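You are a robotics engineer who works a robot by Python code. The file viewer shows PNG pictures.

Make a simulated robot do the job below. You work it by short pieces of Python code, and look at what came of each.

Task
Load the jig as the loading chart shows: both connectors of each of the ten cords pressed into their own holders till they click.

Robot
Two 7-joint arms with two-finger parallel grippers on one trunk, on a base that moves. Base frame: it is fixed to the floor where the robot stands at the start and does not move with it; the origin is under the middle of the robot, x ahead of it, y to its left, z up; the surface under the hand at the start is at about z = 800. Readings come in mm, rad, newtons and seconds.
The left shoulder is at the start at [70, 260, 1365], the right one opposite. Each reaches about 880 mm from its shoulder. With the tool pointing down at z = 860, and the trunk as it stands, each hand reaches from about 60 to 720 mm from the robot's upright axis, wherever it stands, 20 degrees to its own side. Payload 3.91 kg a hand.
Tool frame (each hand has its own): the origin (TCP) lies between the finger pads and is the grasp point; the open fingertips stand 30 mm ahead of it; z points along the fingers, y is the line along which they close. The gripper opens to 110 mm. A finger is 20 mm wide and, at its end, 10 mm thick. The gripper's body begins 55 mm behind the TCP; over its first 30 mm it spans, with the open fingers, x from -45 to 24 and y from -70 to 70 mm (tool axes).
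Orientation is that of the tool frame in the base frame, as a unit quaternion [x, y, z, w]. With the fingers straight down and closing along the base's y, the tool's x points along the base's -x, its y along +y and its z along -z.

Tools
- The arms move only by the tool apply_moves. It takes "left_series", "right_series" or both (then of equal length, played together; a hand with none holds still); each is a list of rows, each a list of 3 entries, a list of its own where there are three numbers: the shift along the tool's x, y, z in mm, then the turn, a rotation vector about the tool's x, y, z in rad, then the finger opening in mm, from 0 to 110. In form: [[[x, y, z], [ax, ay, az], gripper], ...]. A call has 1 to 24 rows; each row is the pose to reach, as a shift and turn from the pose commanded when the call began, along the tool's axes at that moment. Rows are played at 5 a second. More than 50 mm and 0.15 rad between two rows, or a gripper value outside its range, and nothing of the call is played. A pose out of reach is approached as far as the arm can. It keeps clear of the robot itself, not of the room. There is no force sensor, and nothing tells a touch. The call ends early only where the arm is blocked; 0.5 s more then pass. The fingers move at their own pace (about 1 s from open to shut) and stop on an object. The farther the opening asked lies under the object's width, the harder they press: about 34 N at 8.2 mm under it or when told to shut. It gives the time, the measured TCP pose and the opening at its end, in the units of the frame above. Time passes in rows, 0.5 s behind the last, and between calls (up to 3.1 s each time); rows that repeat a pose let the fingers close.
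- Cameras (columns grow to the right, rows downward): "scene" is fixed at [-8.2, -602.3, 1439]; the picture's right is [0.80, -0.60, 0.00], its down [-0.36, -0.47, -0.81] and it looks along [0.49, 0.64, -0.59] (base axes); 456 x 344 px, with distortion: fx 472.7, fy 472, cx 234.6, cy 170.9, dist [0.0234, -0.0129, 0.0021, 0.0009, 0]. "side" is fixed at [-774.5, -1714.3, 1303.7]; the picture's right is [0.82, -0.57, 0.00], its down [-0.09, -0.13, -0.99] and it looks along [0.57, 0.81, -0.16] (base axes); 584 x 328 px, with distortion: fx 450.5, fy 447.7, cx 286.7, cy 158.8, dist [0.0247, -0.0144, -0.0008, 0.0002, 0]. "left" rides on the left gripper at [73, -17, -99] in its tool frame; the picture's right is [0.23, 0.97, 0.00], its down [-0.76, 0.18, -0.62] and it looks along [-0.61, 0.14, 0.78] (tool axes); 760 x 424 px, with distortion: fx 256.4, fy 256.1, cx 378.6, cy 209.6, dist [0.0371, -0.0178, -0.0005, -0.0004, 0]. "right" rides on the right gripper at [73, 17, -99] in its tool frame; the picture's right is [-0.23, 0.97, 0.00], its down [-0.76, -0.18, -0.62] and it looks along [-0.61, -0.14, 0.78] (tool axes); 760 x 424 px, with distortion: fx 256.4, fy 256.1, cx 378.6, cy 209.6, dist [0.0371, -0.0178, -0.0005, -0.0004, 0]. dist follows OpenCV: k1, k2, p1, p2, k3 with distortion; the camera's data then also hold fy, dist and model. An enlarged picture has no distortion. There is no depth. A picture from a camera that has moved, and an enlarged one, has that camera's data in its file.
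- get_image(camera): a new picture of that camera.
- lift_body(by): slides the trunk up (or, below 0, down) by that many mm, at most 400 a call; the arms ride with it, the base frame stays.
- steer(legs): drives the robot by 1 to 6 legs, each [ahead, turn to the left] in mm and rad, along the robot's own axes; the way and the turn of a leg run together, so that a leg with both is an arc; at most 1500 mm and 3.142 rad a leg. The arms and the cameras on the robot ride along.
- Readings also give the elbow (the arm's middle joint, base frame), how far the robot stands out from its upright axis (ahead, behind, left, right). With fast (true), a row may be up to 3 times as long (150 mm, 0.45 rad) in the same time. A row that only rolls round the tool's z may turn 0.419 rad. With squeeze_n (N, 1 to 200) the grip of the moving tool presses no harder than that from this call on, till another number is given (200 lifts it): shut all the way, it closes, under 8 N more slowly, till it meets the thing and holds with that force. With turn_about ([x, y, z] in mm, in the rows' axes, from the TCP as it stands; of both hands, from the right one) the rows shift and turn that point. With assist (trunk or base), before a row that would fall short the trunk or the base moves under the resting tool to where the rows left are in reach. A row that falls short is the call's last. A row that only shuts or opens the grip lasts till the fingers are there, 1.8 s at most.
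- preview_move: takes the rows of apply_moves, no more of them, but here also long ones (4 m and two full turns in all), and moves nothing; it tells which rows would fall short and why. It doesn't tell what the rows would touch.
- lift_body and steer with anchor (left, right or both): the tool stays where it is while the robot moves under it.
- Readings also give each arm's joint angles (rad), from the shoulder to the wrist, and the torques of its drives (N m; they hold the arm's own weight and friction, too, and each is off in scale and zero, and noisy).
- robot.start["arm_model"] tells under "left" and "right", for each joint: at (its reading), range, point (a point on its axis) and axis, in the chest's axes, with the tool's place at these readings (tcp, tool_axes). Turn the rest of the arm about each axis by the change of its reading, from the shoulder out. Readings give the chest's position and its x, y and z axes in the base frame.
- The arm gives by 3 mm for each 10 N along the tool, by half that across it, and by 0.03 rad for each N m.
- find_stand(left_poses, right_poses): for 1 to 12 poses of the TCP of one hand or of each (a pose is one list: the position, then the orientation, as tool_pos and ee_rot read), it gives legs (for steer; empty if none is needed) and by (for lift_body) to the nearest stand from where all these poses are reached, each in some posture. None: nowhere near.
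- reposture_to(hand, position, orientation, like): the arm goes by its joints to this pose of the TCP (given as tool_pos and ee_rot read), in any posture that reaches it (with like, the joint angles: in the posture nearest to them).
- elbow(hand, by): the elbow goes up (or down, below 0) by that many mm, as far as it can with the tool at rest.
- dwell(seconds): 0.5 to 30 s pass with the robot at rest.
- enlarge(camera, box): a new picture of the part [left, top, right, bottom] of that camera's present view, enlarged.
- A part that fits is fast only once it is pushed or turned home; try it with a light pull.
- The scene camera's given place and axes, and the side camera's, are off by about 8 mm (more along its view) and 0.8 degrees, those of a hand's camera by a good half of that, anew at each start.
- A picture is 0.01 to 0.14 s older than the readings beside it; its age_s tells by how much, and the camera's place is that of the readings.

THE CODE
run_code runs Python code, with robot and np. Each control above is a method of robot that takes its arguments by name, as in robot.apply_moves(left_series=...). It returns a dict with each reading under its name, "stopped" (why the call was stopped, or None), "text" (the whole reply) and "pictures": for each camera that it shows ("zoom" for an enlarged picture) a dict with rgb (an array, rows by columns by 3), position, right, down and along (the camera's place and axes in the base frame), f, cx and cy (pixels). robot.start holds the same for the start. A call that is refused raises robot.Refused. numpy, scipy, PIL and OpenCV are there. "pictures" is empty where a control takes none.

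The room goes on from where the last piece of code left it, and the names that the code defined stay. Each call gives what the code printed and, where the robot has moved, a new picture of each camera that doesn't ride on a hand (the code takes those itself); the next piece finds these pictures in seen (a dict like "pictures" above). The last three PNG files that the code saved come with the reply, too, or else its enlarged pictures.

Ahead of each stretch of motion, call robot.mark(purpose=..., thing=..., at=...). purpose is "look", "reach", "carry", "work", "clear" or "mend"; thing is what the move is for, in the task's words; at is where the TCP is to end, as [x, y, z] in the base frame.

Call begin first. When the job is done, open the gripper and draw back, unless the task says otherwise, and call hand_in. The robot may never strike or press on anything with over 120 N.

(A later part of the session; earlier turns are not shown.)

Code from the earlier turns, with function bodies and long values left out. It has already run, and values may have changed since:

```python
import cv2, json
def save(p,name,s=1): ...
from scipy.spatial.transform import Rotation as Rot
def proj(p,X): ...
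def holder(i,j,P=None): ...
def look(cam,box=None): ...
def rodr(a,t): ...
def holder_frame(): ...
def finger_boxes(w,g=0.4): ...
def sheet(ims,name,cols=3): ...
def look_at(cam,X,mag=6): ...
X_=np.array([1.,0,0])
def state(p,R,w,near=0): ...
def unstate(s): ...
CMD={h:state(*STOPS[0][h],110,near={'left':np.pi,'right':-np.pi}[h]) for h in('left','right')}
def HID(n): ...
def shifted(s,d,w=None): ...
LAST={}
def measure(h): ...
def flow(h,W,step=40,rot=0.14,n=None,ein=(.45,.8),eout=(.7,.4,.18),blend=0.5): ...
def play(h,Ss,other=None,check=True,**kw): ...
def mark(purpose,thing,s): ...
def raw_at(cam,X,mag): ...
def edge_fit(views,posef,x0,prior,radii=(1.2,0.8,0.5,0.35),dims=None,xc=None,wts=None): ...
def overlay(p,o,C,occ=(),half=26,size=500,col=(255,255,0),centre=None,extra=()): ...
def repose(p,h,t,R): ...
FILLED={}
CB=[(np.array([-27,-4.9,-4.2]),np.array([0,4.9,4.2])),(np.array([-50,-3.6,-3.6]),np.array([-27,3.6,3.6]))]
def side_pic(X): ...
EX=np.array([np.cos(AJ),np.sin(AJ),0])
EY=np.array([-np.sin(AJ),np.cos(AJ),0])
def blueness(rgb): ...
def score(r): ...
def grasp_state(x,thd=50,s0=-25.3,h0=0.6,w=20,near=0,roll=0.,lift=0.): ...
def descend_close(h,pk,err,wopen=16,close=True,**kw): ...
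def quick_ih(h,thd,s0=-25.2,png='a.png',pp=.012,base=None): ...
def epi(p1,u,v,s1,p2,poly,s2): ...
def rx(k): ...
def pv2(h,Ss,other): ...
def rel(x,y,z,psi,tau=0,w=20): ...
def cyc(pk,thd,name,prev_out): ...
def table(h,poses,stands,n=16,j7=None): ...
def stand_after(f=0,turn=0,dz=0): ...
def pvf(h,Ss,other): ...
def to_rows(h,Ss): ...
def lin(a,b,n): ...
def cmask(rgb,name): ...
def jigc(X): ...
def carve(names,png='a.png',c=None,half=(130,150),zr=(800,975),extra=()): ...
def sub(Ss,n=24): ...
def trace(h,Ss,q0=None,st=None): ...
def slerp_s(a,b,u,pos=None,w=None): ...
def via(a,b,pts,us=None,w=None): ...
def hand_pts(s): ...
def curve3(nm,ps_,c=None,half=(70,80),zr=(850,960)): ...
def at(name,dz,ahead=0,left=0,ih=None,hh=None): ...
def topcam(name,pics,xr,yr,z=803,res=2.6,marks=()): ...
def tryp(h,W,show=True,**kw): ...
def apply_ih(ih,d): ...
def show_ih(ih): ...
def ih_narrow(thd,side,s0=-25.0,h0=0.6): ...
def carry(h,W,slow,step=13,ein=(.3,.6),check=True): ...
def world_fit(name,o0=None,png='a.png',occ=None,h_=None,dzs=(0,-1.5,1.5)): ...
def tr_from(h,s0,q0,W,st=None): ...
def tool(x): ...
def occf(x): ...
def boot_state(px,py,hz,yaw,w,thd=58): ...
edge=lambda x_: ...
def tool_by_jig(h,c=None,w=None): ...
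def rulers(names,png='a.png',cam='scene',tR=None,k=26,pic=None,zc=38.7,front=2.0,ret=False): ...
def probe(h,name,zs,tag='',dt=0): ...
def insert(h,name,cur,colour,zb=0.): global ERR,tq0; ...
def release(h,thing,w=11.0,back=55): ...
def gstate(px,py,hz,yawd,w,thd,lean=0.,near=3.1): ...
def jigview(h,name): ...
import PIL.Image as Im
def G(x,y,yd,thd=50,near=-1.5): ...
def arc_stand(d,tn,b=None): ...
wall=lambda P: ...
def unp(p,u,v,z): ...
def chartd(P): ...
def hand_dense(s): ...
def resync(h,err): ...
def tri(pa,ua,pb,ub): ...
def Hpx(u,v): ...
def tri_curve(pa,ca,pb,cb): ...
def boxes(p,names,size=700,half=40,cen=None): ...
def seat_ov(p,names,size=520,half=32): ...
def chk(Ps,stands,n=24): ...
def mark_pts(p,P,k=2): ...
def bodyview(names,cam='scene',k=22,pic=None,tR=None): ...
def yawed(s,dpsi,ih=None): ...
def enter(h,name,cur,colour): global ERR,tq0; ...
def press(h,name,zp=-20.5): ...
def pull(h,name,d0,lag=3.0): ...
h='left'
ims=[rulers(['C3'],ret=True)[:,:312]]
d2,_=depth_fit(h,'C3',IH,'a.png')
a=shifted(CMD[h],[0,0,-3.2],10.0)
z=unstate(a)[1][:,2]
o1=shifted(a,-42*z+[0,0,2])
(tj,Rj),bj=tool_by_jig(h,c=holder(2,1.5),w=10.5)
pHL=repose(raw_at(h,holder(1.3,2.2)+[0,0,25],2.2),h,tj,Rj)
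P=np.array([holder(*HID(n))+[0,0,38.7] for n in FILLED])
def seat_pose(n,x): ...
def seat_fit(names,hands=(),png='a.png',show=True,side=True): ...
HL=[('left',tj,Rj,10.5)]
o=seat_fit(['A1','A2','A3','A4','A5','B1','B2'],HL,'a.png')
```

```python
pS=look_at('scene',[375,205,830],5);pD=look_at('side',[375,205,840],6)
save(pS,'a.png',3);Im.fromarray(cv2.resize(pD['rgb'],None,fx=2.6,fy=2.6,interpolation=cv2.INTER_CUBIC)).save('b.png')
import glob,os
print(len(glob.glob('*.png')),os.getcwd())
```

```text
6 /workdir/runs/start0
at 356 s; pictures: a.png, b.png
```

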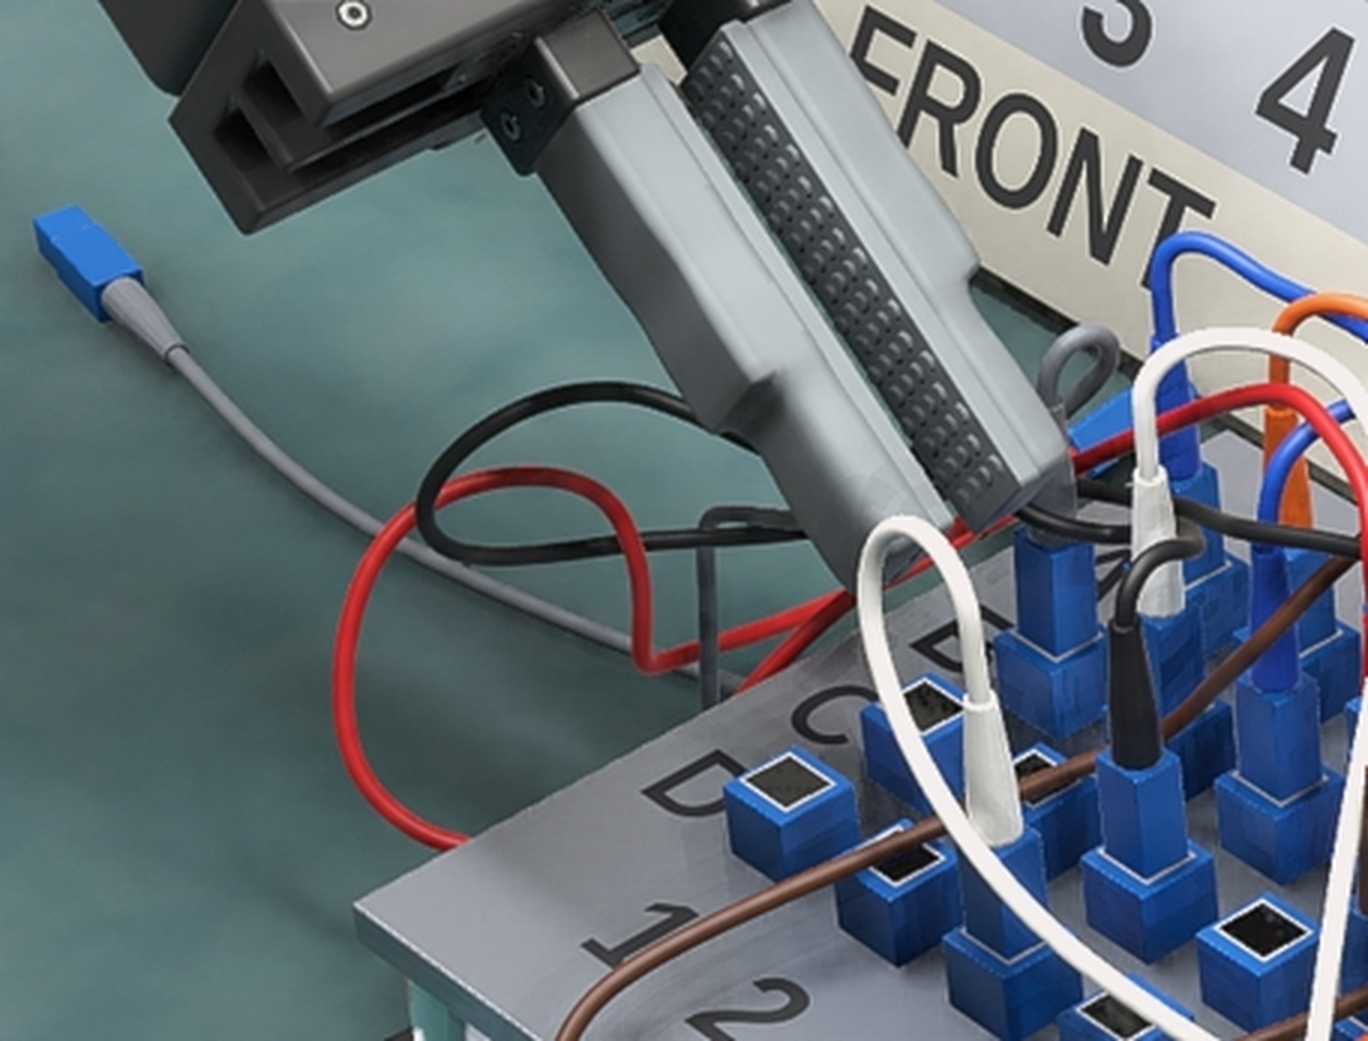

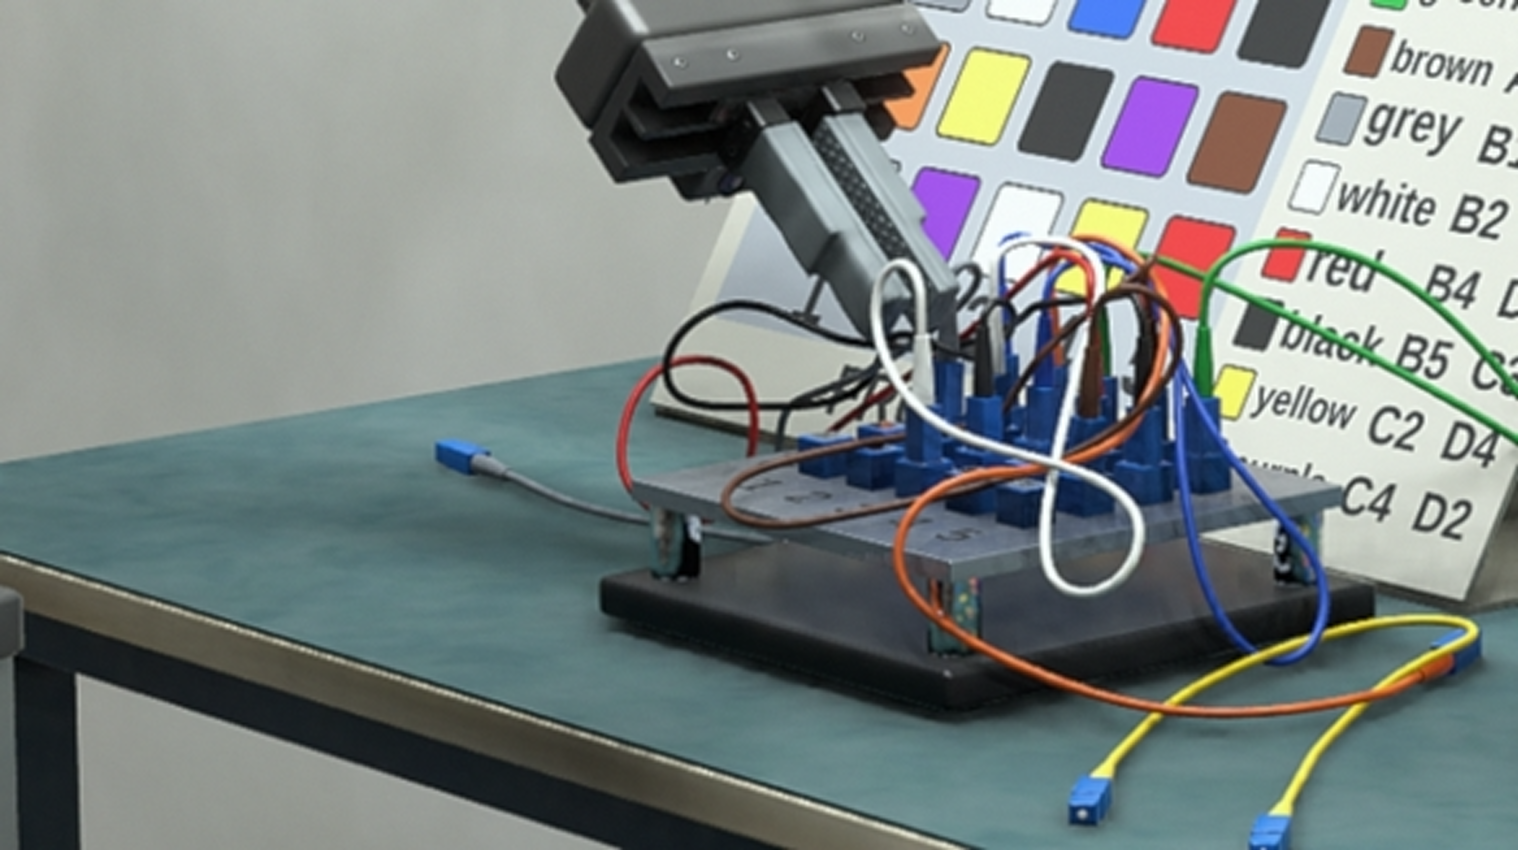

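```python
e=state(tj,Rj,0,CMD[h][3])-CMD[h];e[6]=0;resync(h,e)
a=CMD[h].copy();z=unstate(a)[1][:,2]
tg=np.array([318,232,965,-1.0,0.1,0,22])
mark('mend','red cord',tg)
Ss=tryp(h,[shifted(a,-45*z+[0,0,12]),np.array([335,185,975,-1.25,0.45,0,22]),tg],ein=(.35,.7))
r=play(h,Ss)
t0,R0_=measure(h);pH=repose(raw_at(h,[355,215,840],2.2),h,t0,R0_);pS=look_at('scene',[375,205,830],5)
save(pH,'a.png',2);save(pS,'b.png',3)
```

```text
10 ok q3 max -1.93 j5 min -1.04 j6 min -0.12 j2 min 0.14 end [ 1.67  0.14 -2.01  1.95 -1.04 -0.09 -1.29]
t=358.2 left tip [318.32 230.48 965.38] err [ 0.32 -1.52  0.38] [-0.0035, 0.0003, 0.0033] w 21.6 q [ 1.71  0.14 -2.04  1.97 -1.02 -0.07 -1.26] chest 1328.1
at 358 s; pictures: scene, side, a.png, b.png
```

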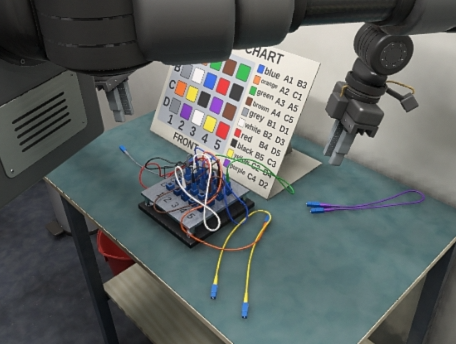

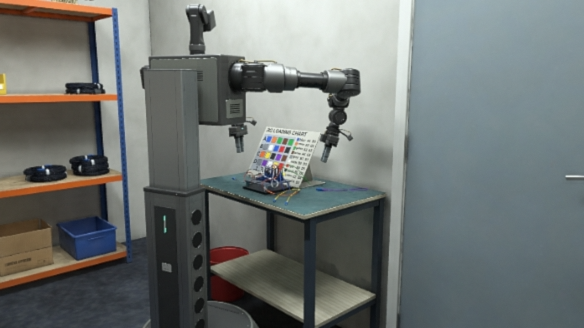

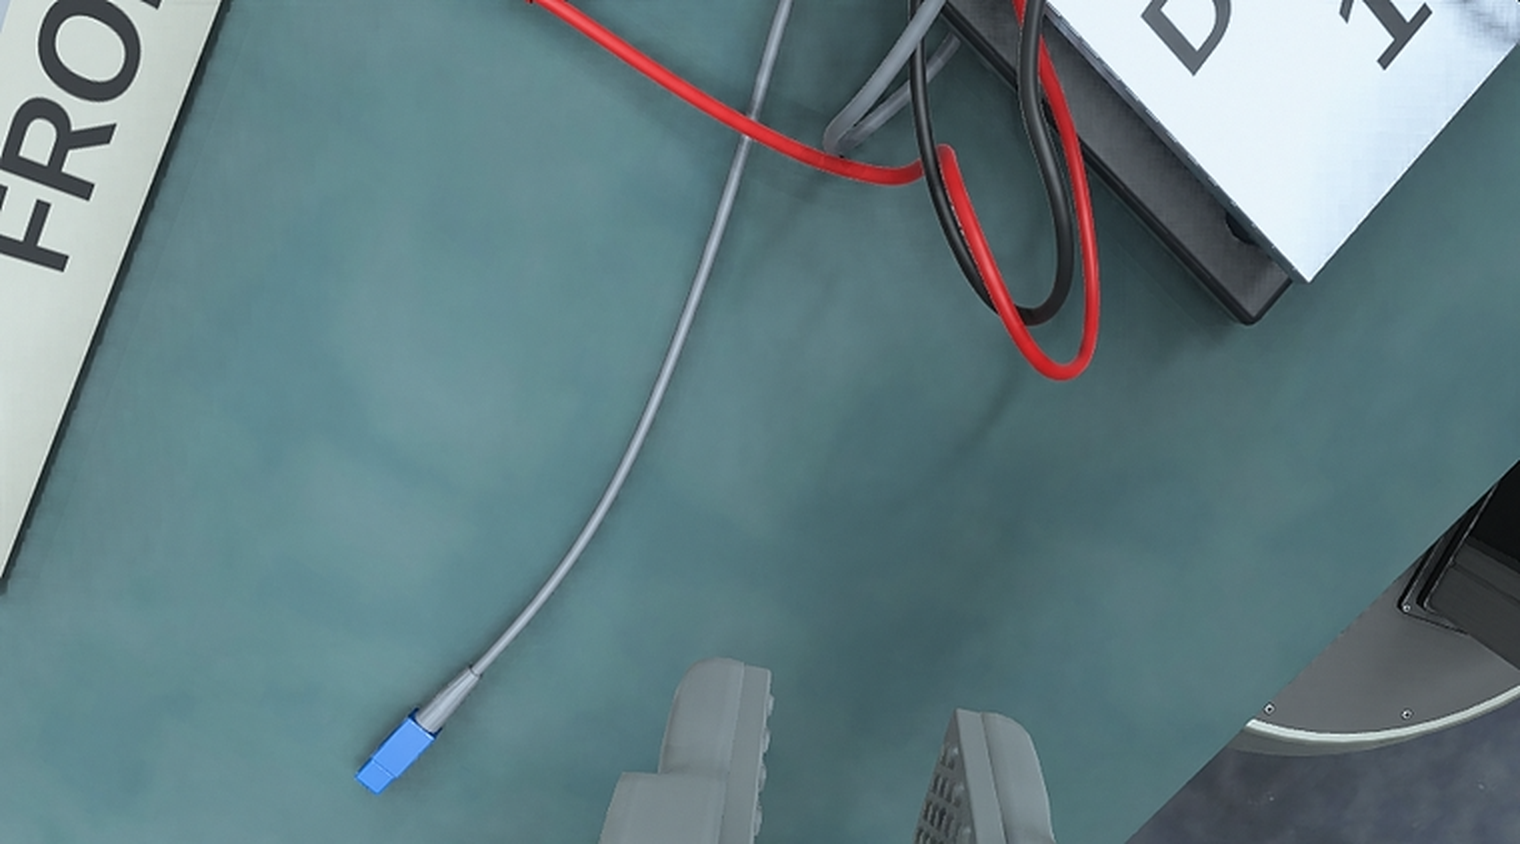

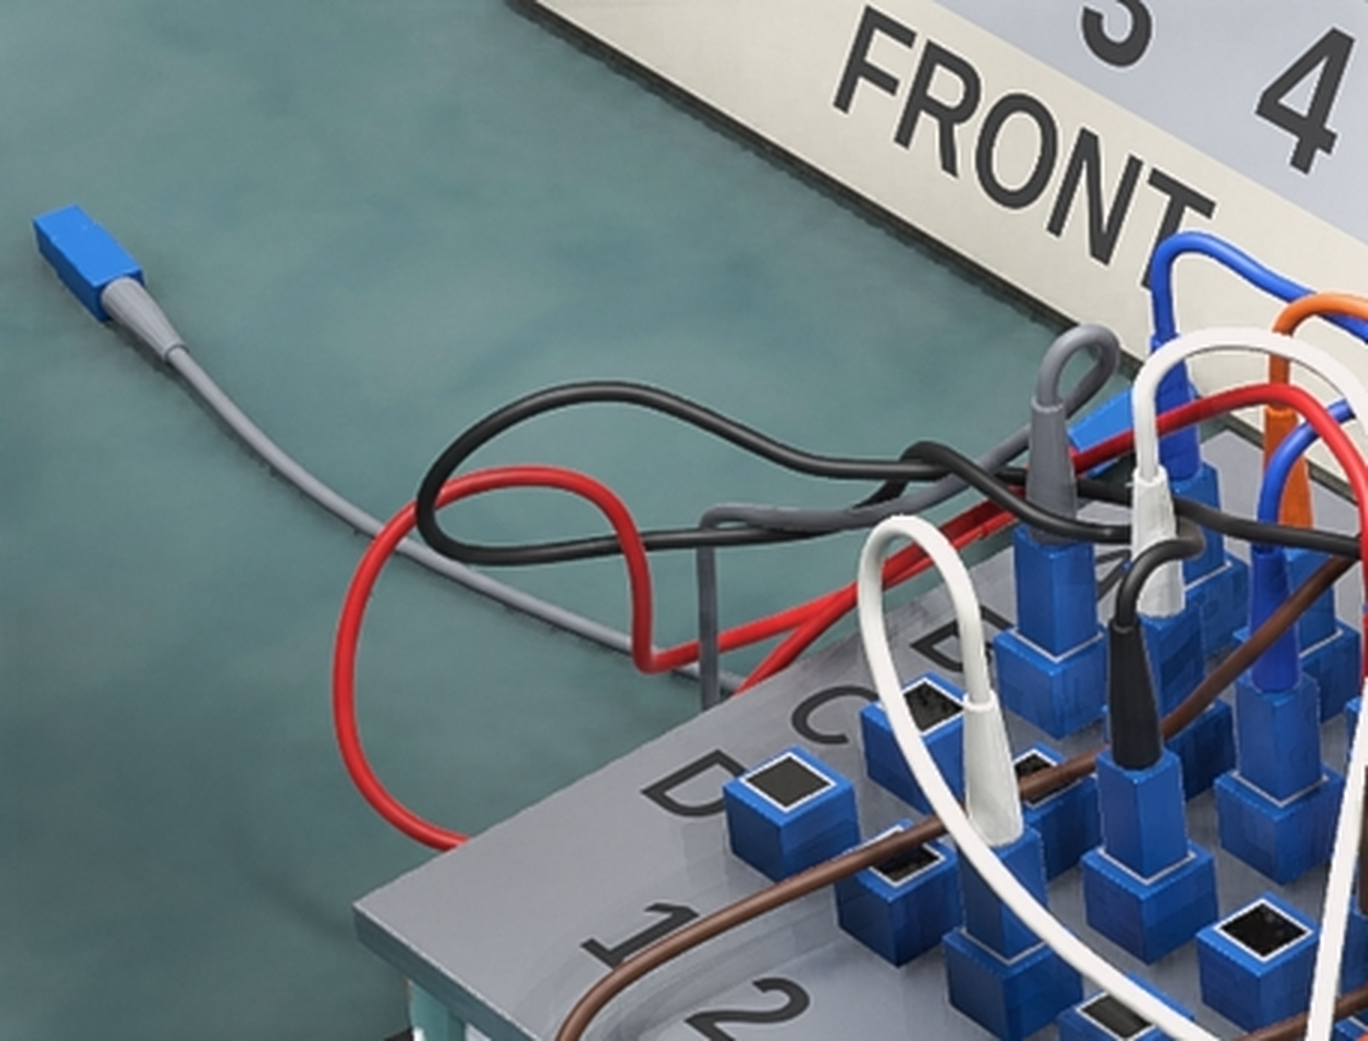

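```python
def tri_xyz(pa,ca,pb,cb):
    cb=np.array(cb,float);tt=np.linspace(0,len(cb)-1,200);cb=np.c_[np.interp(tt,range(len(cb)),cb[:,0]),np.interp(tt,range(len(cb)),cb[:,1])];o=[]
    for u in ca:
        X=np.array([tri(pa,u,pb,v) for v in cb]);e=np.linalg.norm(proj(pa,X)-u,axis=1);k=e.argmin();o.append(np.r_[X[k],e[k],tt[k]])
    return np.array(o)
H2=lambda L:[(u/2,v/2) for u,v in L];S3=lambda L:[(u/3,v/3) for u,v in L]
print('red arch');print(np.round(tri_xyz(pH,H2([(1062,373),(1035,355),(1015,320),(990,270),(965,210),(945,155)]),pS,S3([(345,720),(348,640),(375,560),(420,505),(480,478),(540,472),(600,490),(630,540),(642,610)])),1))
print('red front');print(np.round(tri_xyz(pH,H2([(1062,373),(1085,355),(1092,300),(1083,200)]),pS,S3([(375,560),(348,640),(345,720),(370,790),(420,830),(465,845),(560,830),(650,780),(740,690)])),1))
print('tail');print(np.round(tri_xyz(pH,H2([(890,177),(800,150),(680,90),(540,3)]),pS,S3([(642,610),(650,665),(720,645),(830,605),(950,535),(1020,495)])),1))
print('black upper');print(np.round(tri_xyz(pH,H2([(1040,317),(1062,280),(1062,220),(1035,110),(1030,20)]),pS,S3([(440,545),(428,500),(470,430),(540,395),(620,390),(720,425),(820,468),(930,468)])),1))
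print('black lower');print(np.round(tri_xyz(pH,H2([(1000,305),(950,230),(922,130),(916,30)]),pS,S3([(428,500),(440,545),(500,558),(640,542),(760,533),(860,510),(900,470)])),1))
pH2=repose(raw_at(h,[390,150,860],2.0),h,t0,R0_);save(pH2,'a.png',2)
rulers(['B1','B2','B4','B5','C3'],'b.png')
```

```text
red arch
[[308.5 177.3 855.6   0.    1. ]
 [316.8 179.5 866.1   0.    2.2]
 [324.9 178.6 871.6   0.2   3.2]
 [334.1 176.7 872.5   0.2   4.3]
 [343.5 173.8 869.5   0.1   5.4]
 [350.4 169.1 845.9   0.4   8. ]]
red front
[[305.4 176.7 842.4   0.    2. ]
 [304.1 171.  839.8   0.    2.5]
 [308.8 162.8 829.1   0.2   4.1]
 [324.2 152.8 827.8   0.3   5.9]]
tail
[[354.7 178.  829.    0.2   1. ]
 [370.5 187.5 819.8   0.1   2. ]
 [395.2 197.7 810.6   0.1   3. ]
 [424.6 206.9 807.2   0.1   4.2]]
black upper
[[322.6 175.2 874.2   0.4   1. ]
 [326.1 169.8 884.4   0.1   1.7]
 [333.6 165.2 890.7   0.3   2.6]
 [347.6 159.2 890.7   0.1   4. ]
 [356.2 152.1 886.    0.3   4.9]]
black lower
[[327.  178.6 862.1   0.2   1.2]
 [341.9 176.9 855.8   0.1   2.4]
 [356.7 170.2 855.    0.3   3.3]
 [367.6 161.6 856.3   0.2   4. ]]
at 358 s; pictures: a.png, b.png
```

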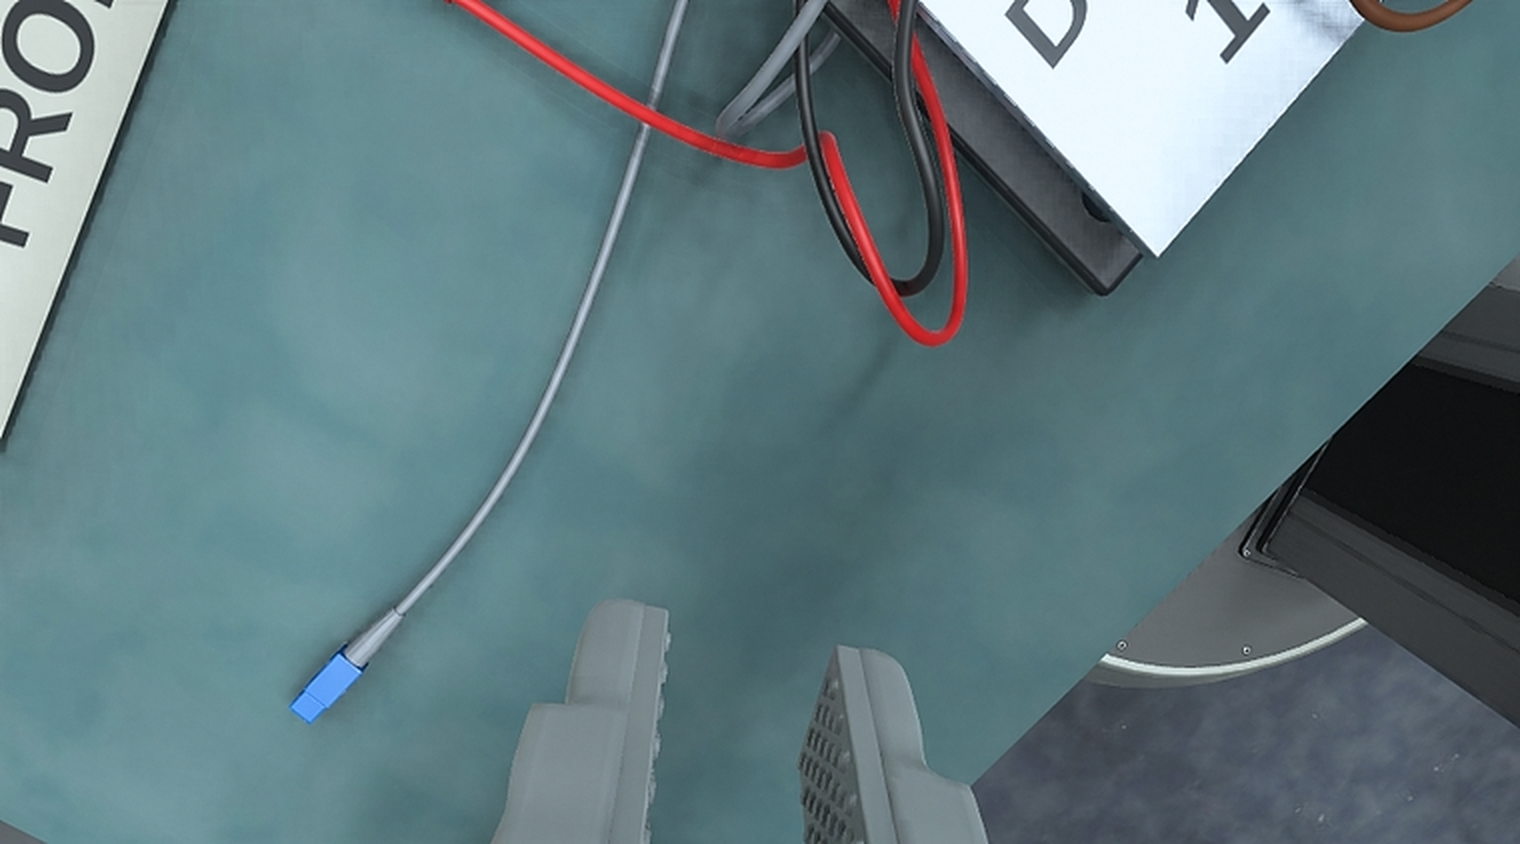

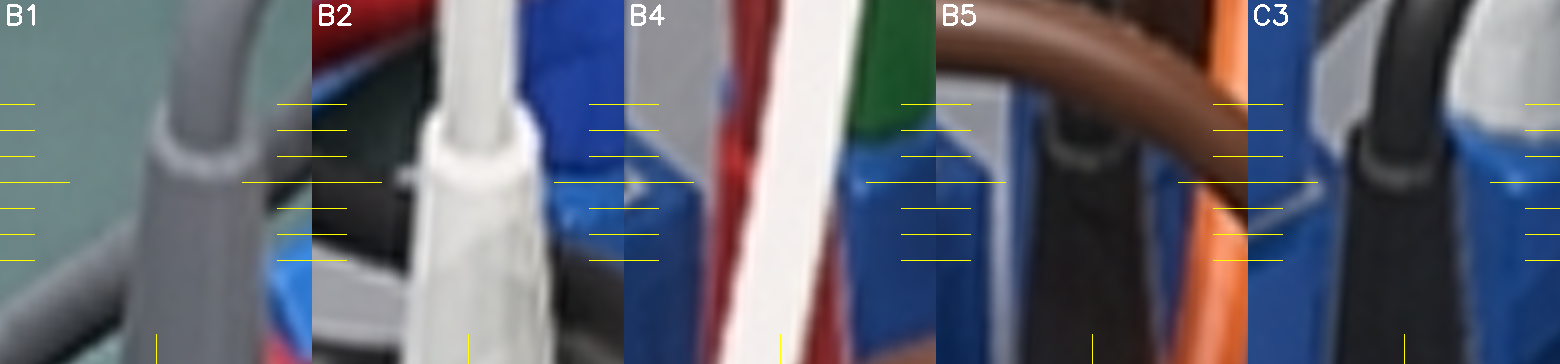

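```python
def pinch_state(P,cd,zdir,w,deep=4.5,near=-0.3):
    z=np.array(zdir,float);cd=np.array(cd,float);cd/=np.linalg.norm(cd);z-=cd*(z@cd);z/=np.linalg.norm(z);R=np.stack([cd,np.cross(z,cd),z],1)
    return state(np.array(P)+deep*z-30*z,R,w,near)
P1=np.array([338.5,175.5,871.8])
pn=pinch_state(P1,[0.95,-0.3,-0.05],[-0.21,-0.67,-0.71],10);print(np.round(pn,2));z=unstate(pn)[1][:,2]
W=[shifted(pn,-75*z+[0,0,8]),shifted(pn,-22*z)]
Ss=tryp(h,W,ein=(.4,.8));print(np.round(np.c_[np.array(Ss)[:,:6],trace(h,Ss)][::2],2));print([round(chartd(hand_dense(s))) for s in Ss],hand_dense(pn)[:,2].min())
```

```text
[337.39 172.53 868.61  -0.26  -0.07  -0.78  10.  ]
11 ok q3 max -1.93 j5 min -1.01 j6 min -0.02 j2 min 0.13 end [ 1.31  0.17 -1.93  1.25 -0.88  0.63 -1.18]
[[319.91 231.5  963.23  -0.96   0.09  -0.04   1.7    0.13  -2.03   1.92  -1.01  -0.02  -1.26   0.  ]
 [328.57 229.17 955.1   -0.79   0.05  -0.22   1.65   0.13  -2.01   1.74  -1.01   0.2   -1.24   0.  ]
 [338.05 225.6  944.67  -0.6    0.01  -0.42   1.57   0.15  -1.99   1.54  -1.     0.41  -1.22   0.  ]
 [346.81 219.47 930.77  -0.4   -0.04  -0.63   1.47   0.18  -1.96   1.37  -0.97   0.59  -1.2    0.  ]
 [347.82 200.54 901.8   -0.26  -0.07  -0.78   1.35   0.19  -1.93   1.26  -0.9    0.66  -1.18   0.  ]
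 [342.8  187.05 884.22  -0.26  -0.07  -0.78   1.31   0.17  -1.93   1.25  -0.88   0.63  -1.18   0.  ]]
[192, 180, 165, 144, 124, 107, 91, 77, 70, 68, 67] 852.6445705271186
at 358 s; pictures: scene, side
```

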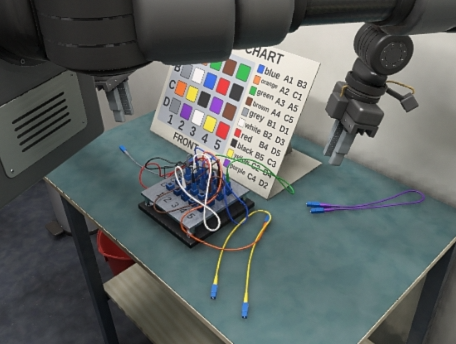

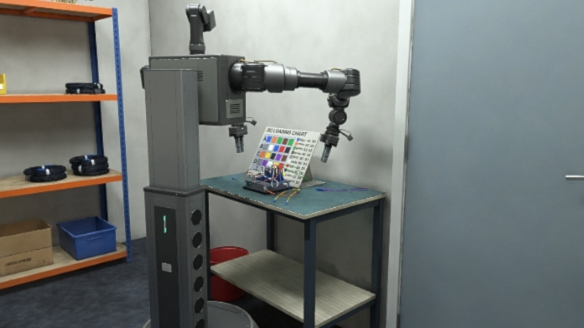

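```python
mark('mend','red cord',pn)
r=play(h,Ss)
t0,R0_=measure(h);pH=repose(raw_at(h,P1,3),h,t0,R0_);pS=look_at('scene',P1,6)
Pm=np.array([P1]+[unstate(pn)[0]+unstate(pn)[1]@[x_,y_,30] for x_ in(-10,10) for y_ in(-15,-5,5,15)])
Im.fromarray(mark_pts(pH,Pm)).save('a.png');Im.fromarray(mark_pts(pS,Pm)).save('b.png')
```

```text
t=360.9 left tip [342.95 186.08 884.9 ] err [ 0.14 -0.97  0.68] [-0.0033, 0.0015, 0.0038] w 10.9 q [ 1.31  0.18 -1.92  1.27 -0.89  0.62 -1.17] chest 1328.1
at 361 s; pictures: scene, side, a.png, b.png
```

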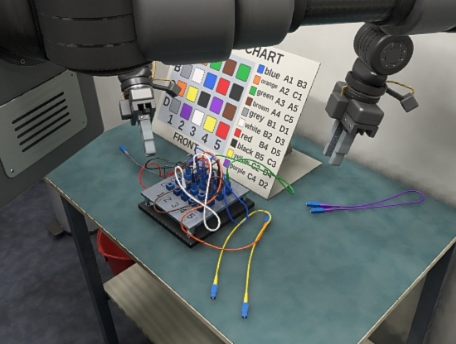

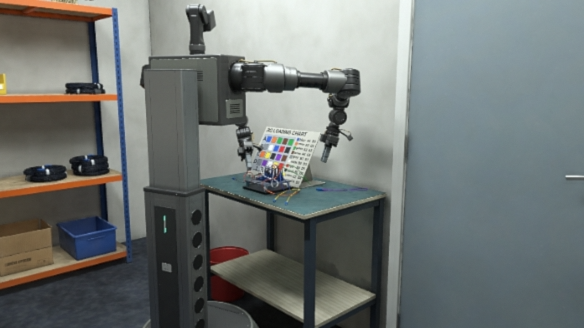

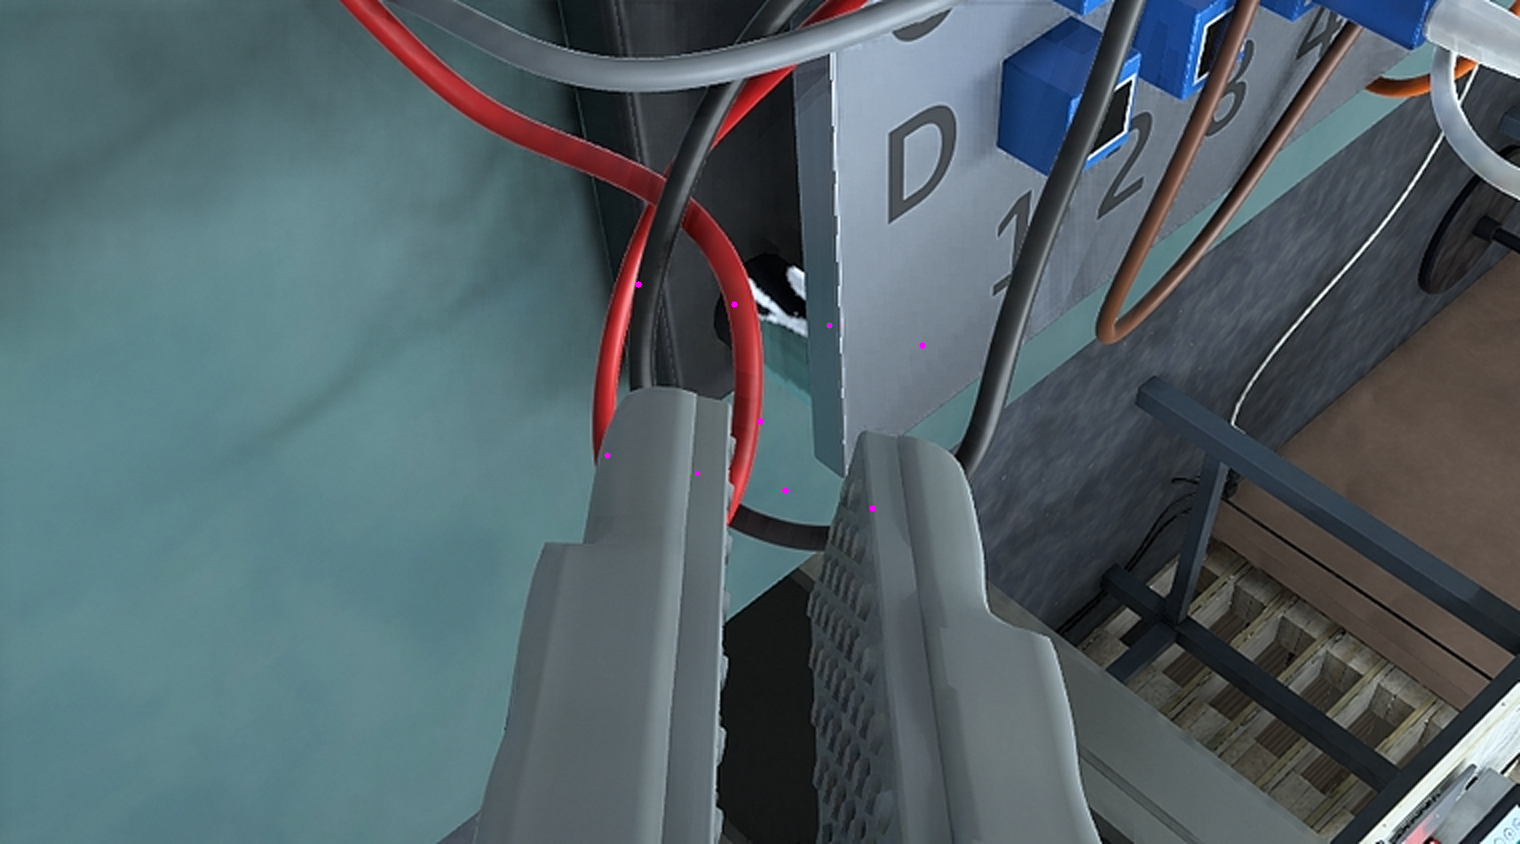

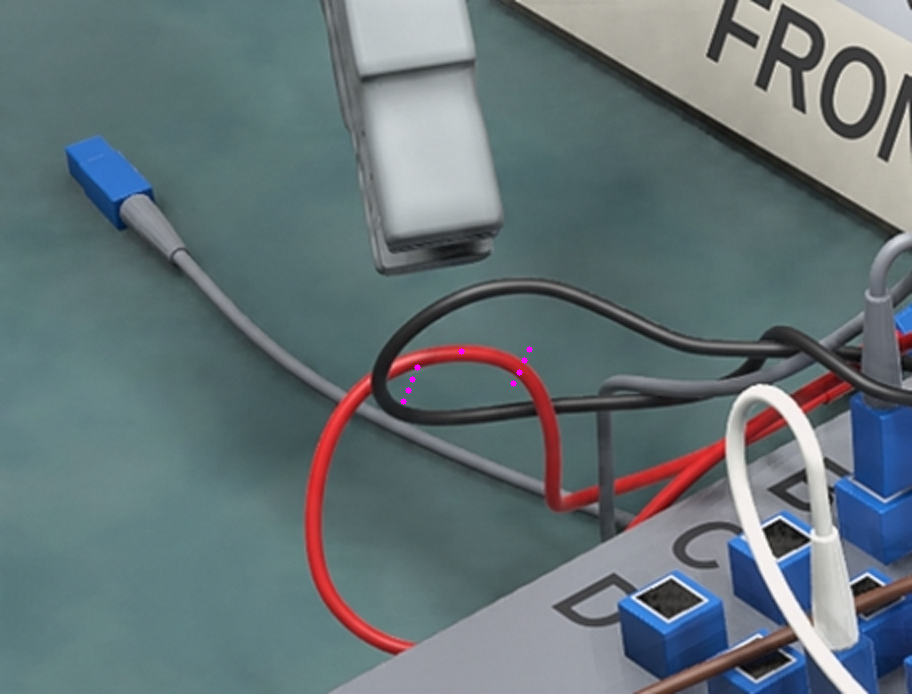

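```python
R_=unstate(pn)[1];ylow=R_[:,1]*(-1 if R_[2,1]>0 else 1)
pn2=shifted(pn,1.2*ylow+np.array([0,1,-.7]),10.4)
r=play(h,flow(h,[pn2],step=13,ein=(.6,),eout=(.6,.3))+[shifted(pn2,0,0.7)])
sheet([cv2.resize(raw_at(h,P1,5)['rgb'],None,fx=1,fy=1),cv2.resize(look_at('scene',P1,6)['rgb'],(562,424))],'a.png')
if LAST['left_gripper_width']<3.5:
    a=CMD[h].copy();z=unstate(a)[1][:,2]
    W=[shifted(a,-10*z+[-3,0,0]),shifted(a,[-48,44,2])]
    r=play(h,flow(h,W,step=16,ein=(.4,.8),eout=(.7,.4)))
save(look_at('scene',[360,190,850],4),'b.png',3);save(look(h),'c.png',2)
```

```text
t=362.5 left tip [337.28 173.32 866.76] err [-0.33 -1.04 -0.3 ] [-0.0051, 0.0019, 0.005] w 1.5 q [ 1.27  0.16 -1.92  1.25 -0.87  0.59 -1.18] chest 1328.1
Traceback (most recent call last):
  File "code233", line 4, in <module>
    sheet([cv2.resize(raw_at(h,P1,5)['rgb'],None,fx=1,fy=1),cv2.resize(look_at('scene',P1,6)['rgb'],(562,424))],'a.png')
    ~~~~~^^^^^^^^^^^^^^^^^^^^^^^^^^^^^^^^^^^^^^^^^^^^^^^^^^^^^^^^^^^^^^^^^^^^^^^^^^^^^^^^^^^^^^^^^^^^^^^^^^^^^^^^^^^^^^^
  File "code15", line 91, in sheet
    Image.fromarray(np.vstack([np.hstack(ims[i:i+cols]) for i in range(0,len(ims),cols)])).save(name)
                               ~~~~~~~~~^^^^^^^^^^^^^^^
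ValueError: all the input array dimensions except for the concatenation axis must match exactly, but along dimension 0, the array at index 0 has size 422 and the array at index 1 has size 424
at 363 s; pictures: scene, side, 2968_zoom.png, 2970_zoom.png
```

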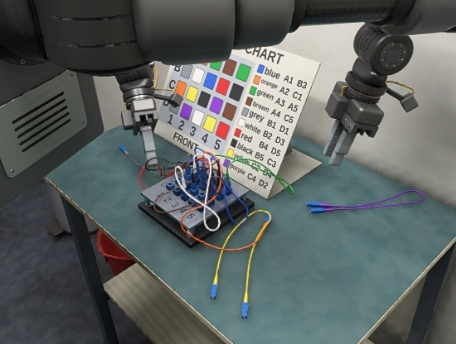

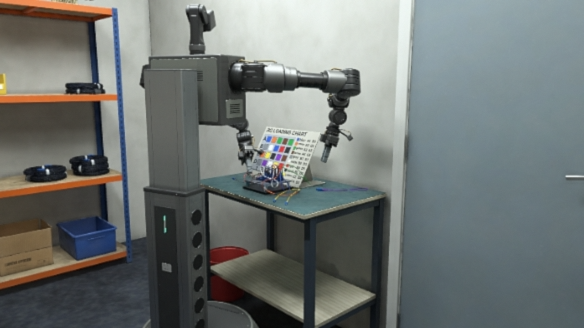

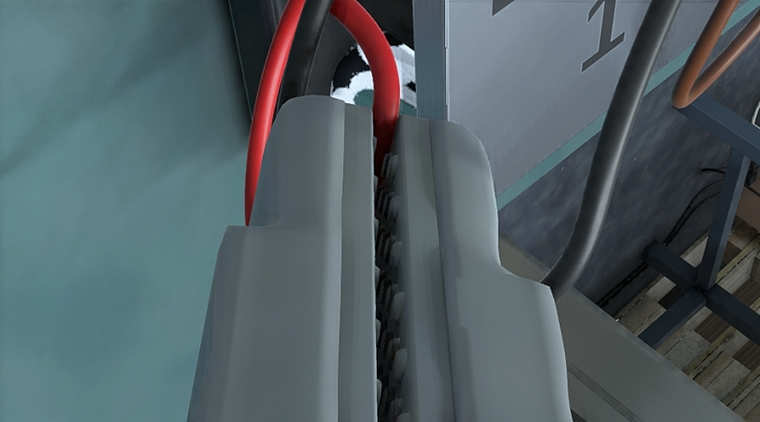

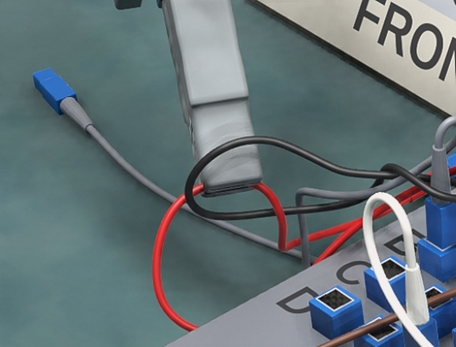

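```python
a=CMD[h].copy();z=unstate(a)[1][:,2];A0=a.copy()
W=[shifted(a,-12*z+[-3,0,-3]),shifted(a,[-48,44,0])]
r=play(h,flow(h,W,step=16,ein=(.4,.8),eout=(.7,.4)))
save(look_at('scene',[360,190,850],4),'b.png',3);save(look(h),'c.png',2)
```

```text
t=364.2 left tip [294.3  212.48 869.43] err [ 4.69 -5.87  2.37] [-0.0029, 0.0177, -0.0008] w 1.7 q [ 1.27  0.33 -1.91  1.44 -0.86  0.52 -1.19] chest 1329.0
at 366 s; pictures: scene, side, b.png, c.png
```

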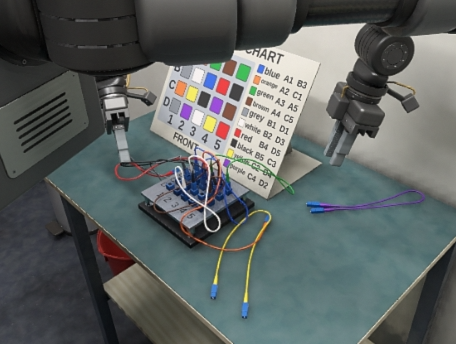

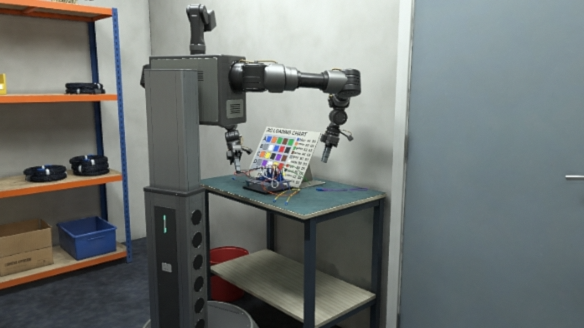

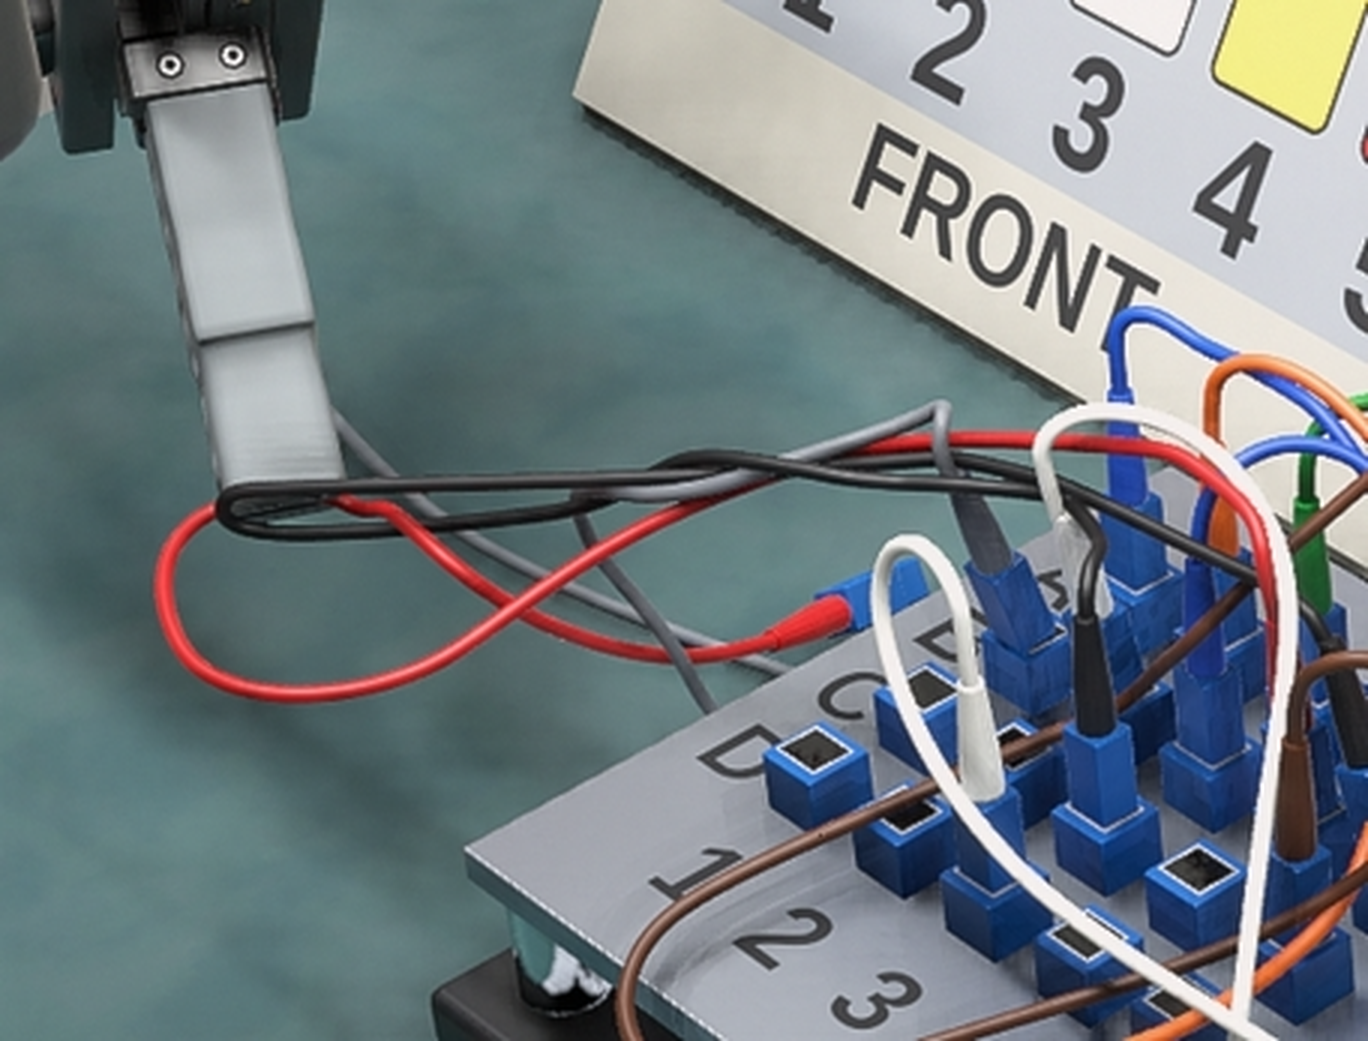

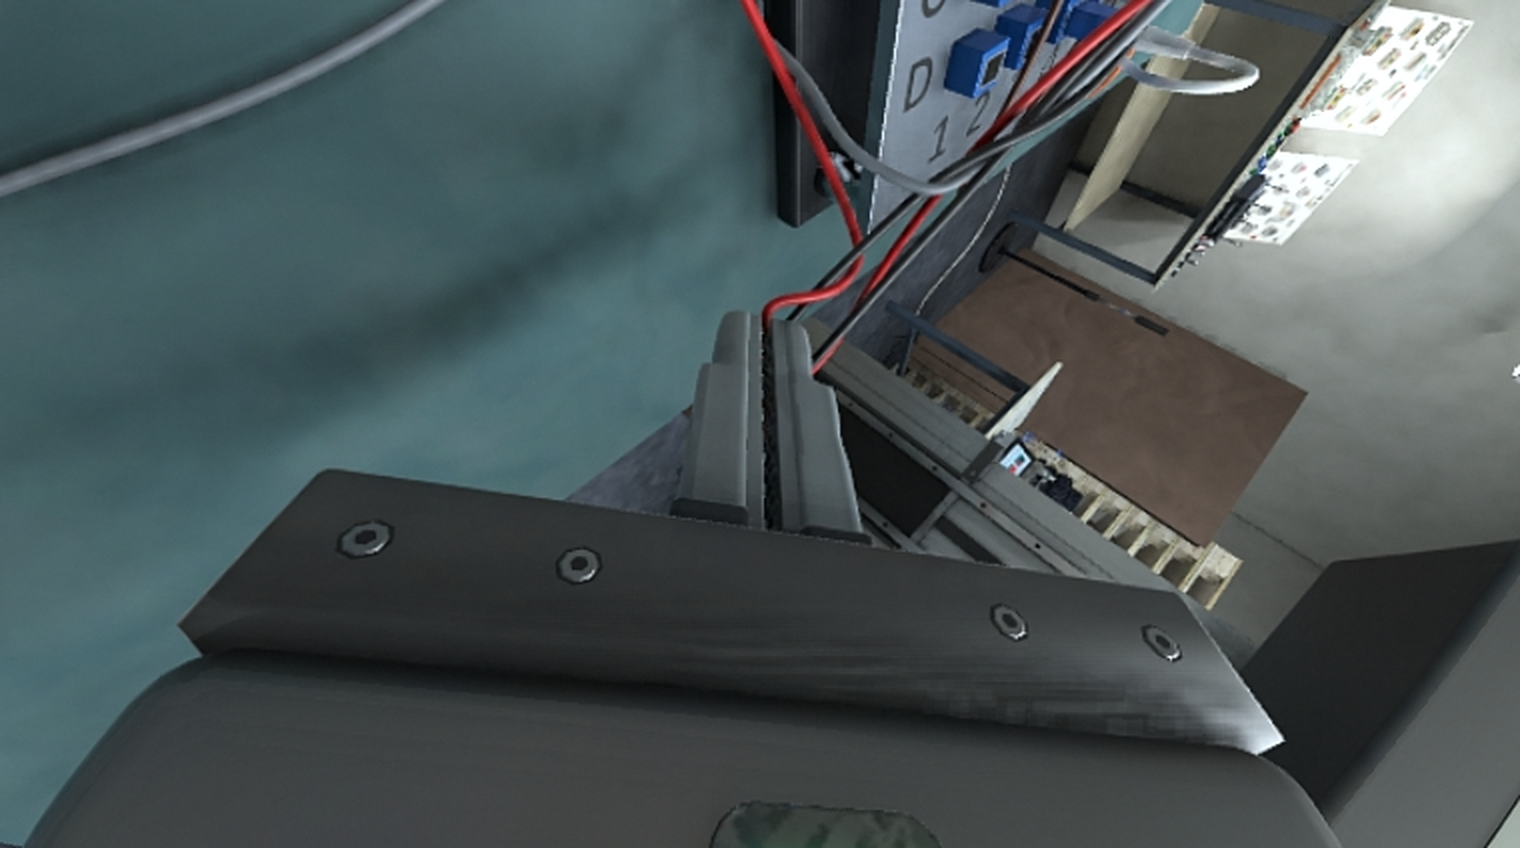

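```python
mark('mend','black cord',shifted(A0,[-22,20,0]))
r=play(h,flow(h,[shifted(A0,[-24,21,0])],step=14,ein=(.6,),eout=(.7,.4)))
save(look_at('scene',[370,120,870],4),'b.png',3)
t0,R0_=measure(h);tip=t0+R0_@[0,0,30]
save(raw_at(h,tip,4),'c.png',2);save(look_at('scene',tip,6),'a.png',2)
```

```text
t=367.1 left tip [314.73 194.5  867.61] err [ 1.12 -0.85  0.55] [-0.0043, 0.0014, 0.0068] w 1.4 q [ 1.27  0.24 -1.92  1.35 -0.88  0.56 -1.18] chest 1328.5
at 368 s; pictures: scene, side, b.png, c.png, a.png
```

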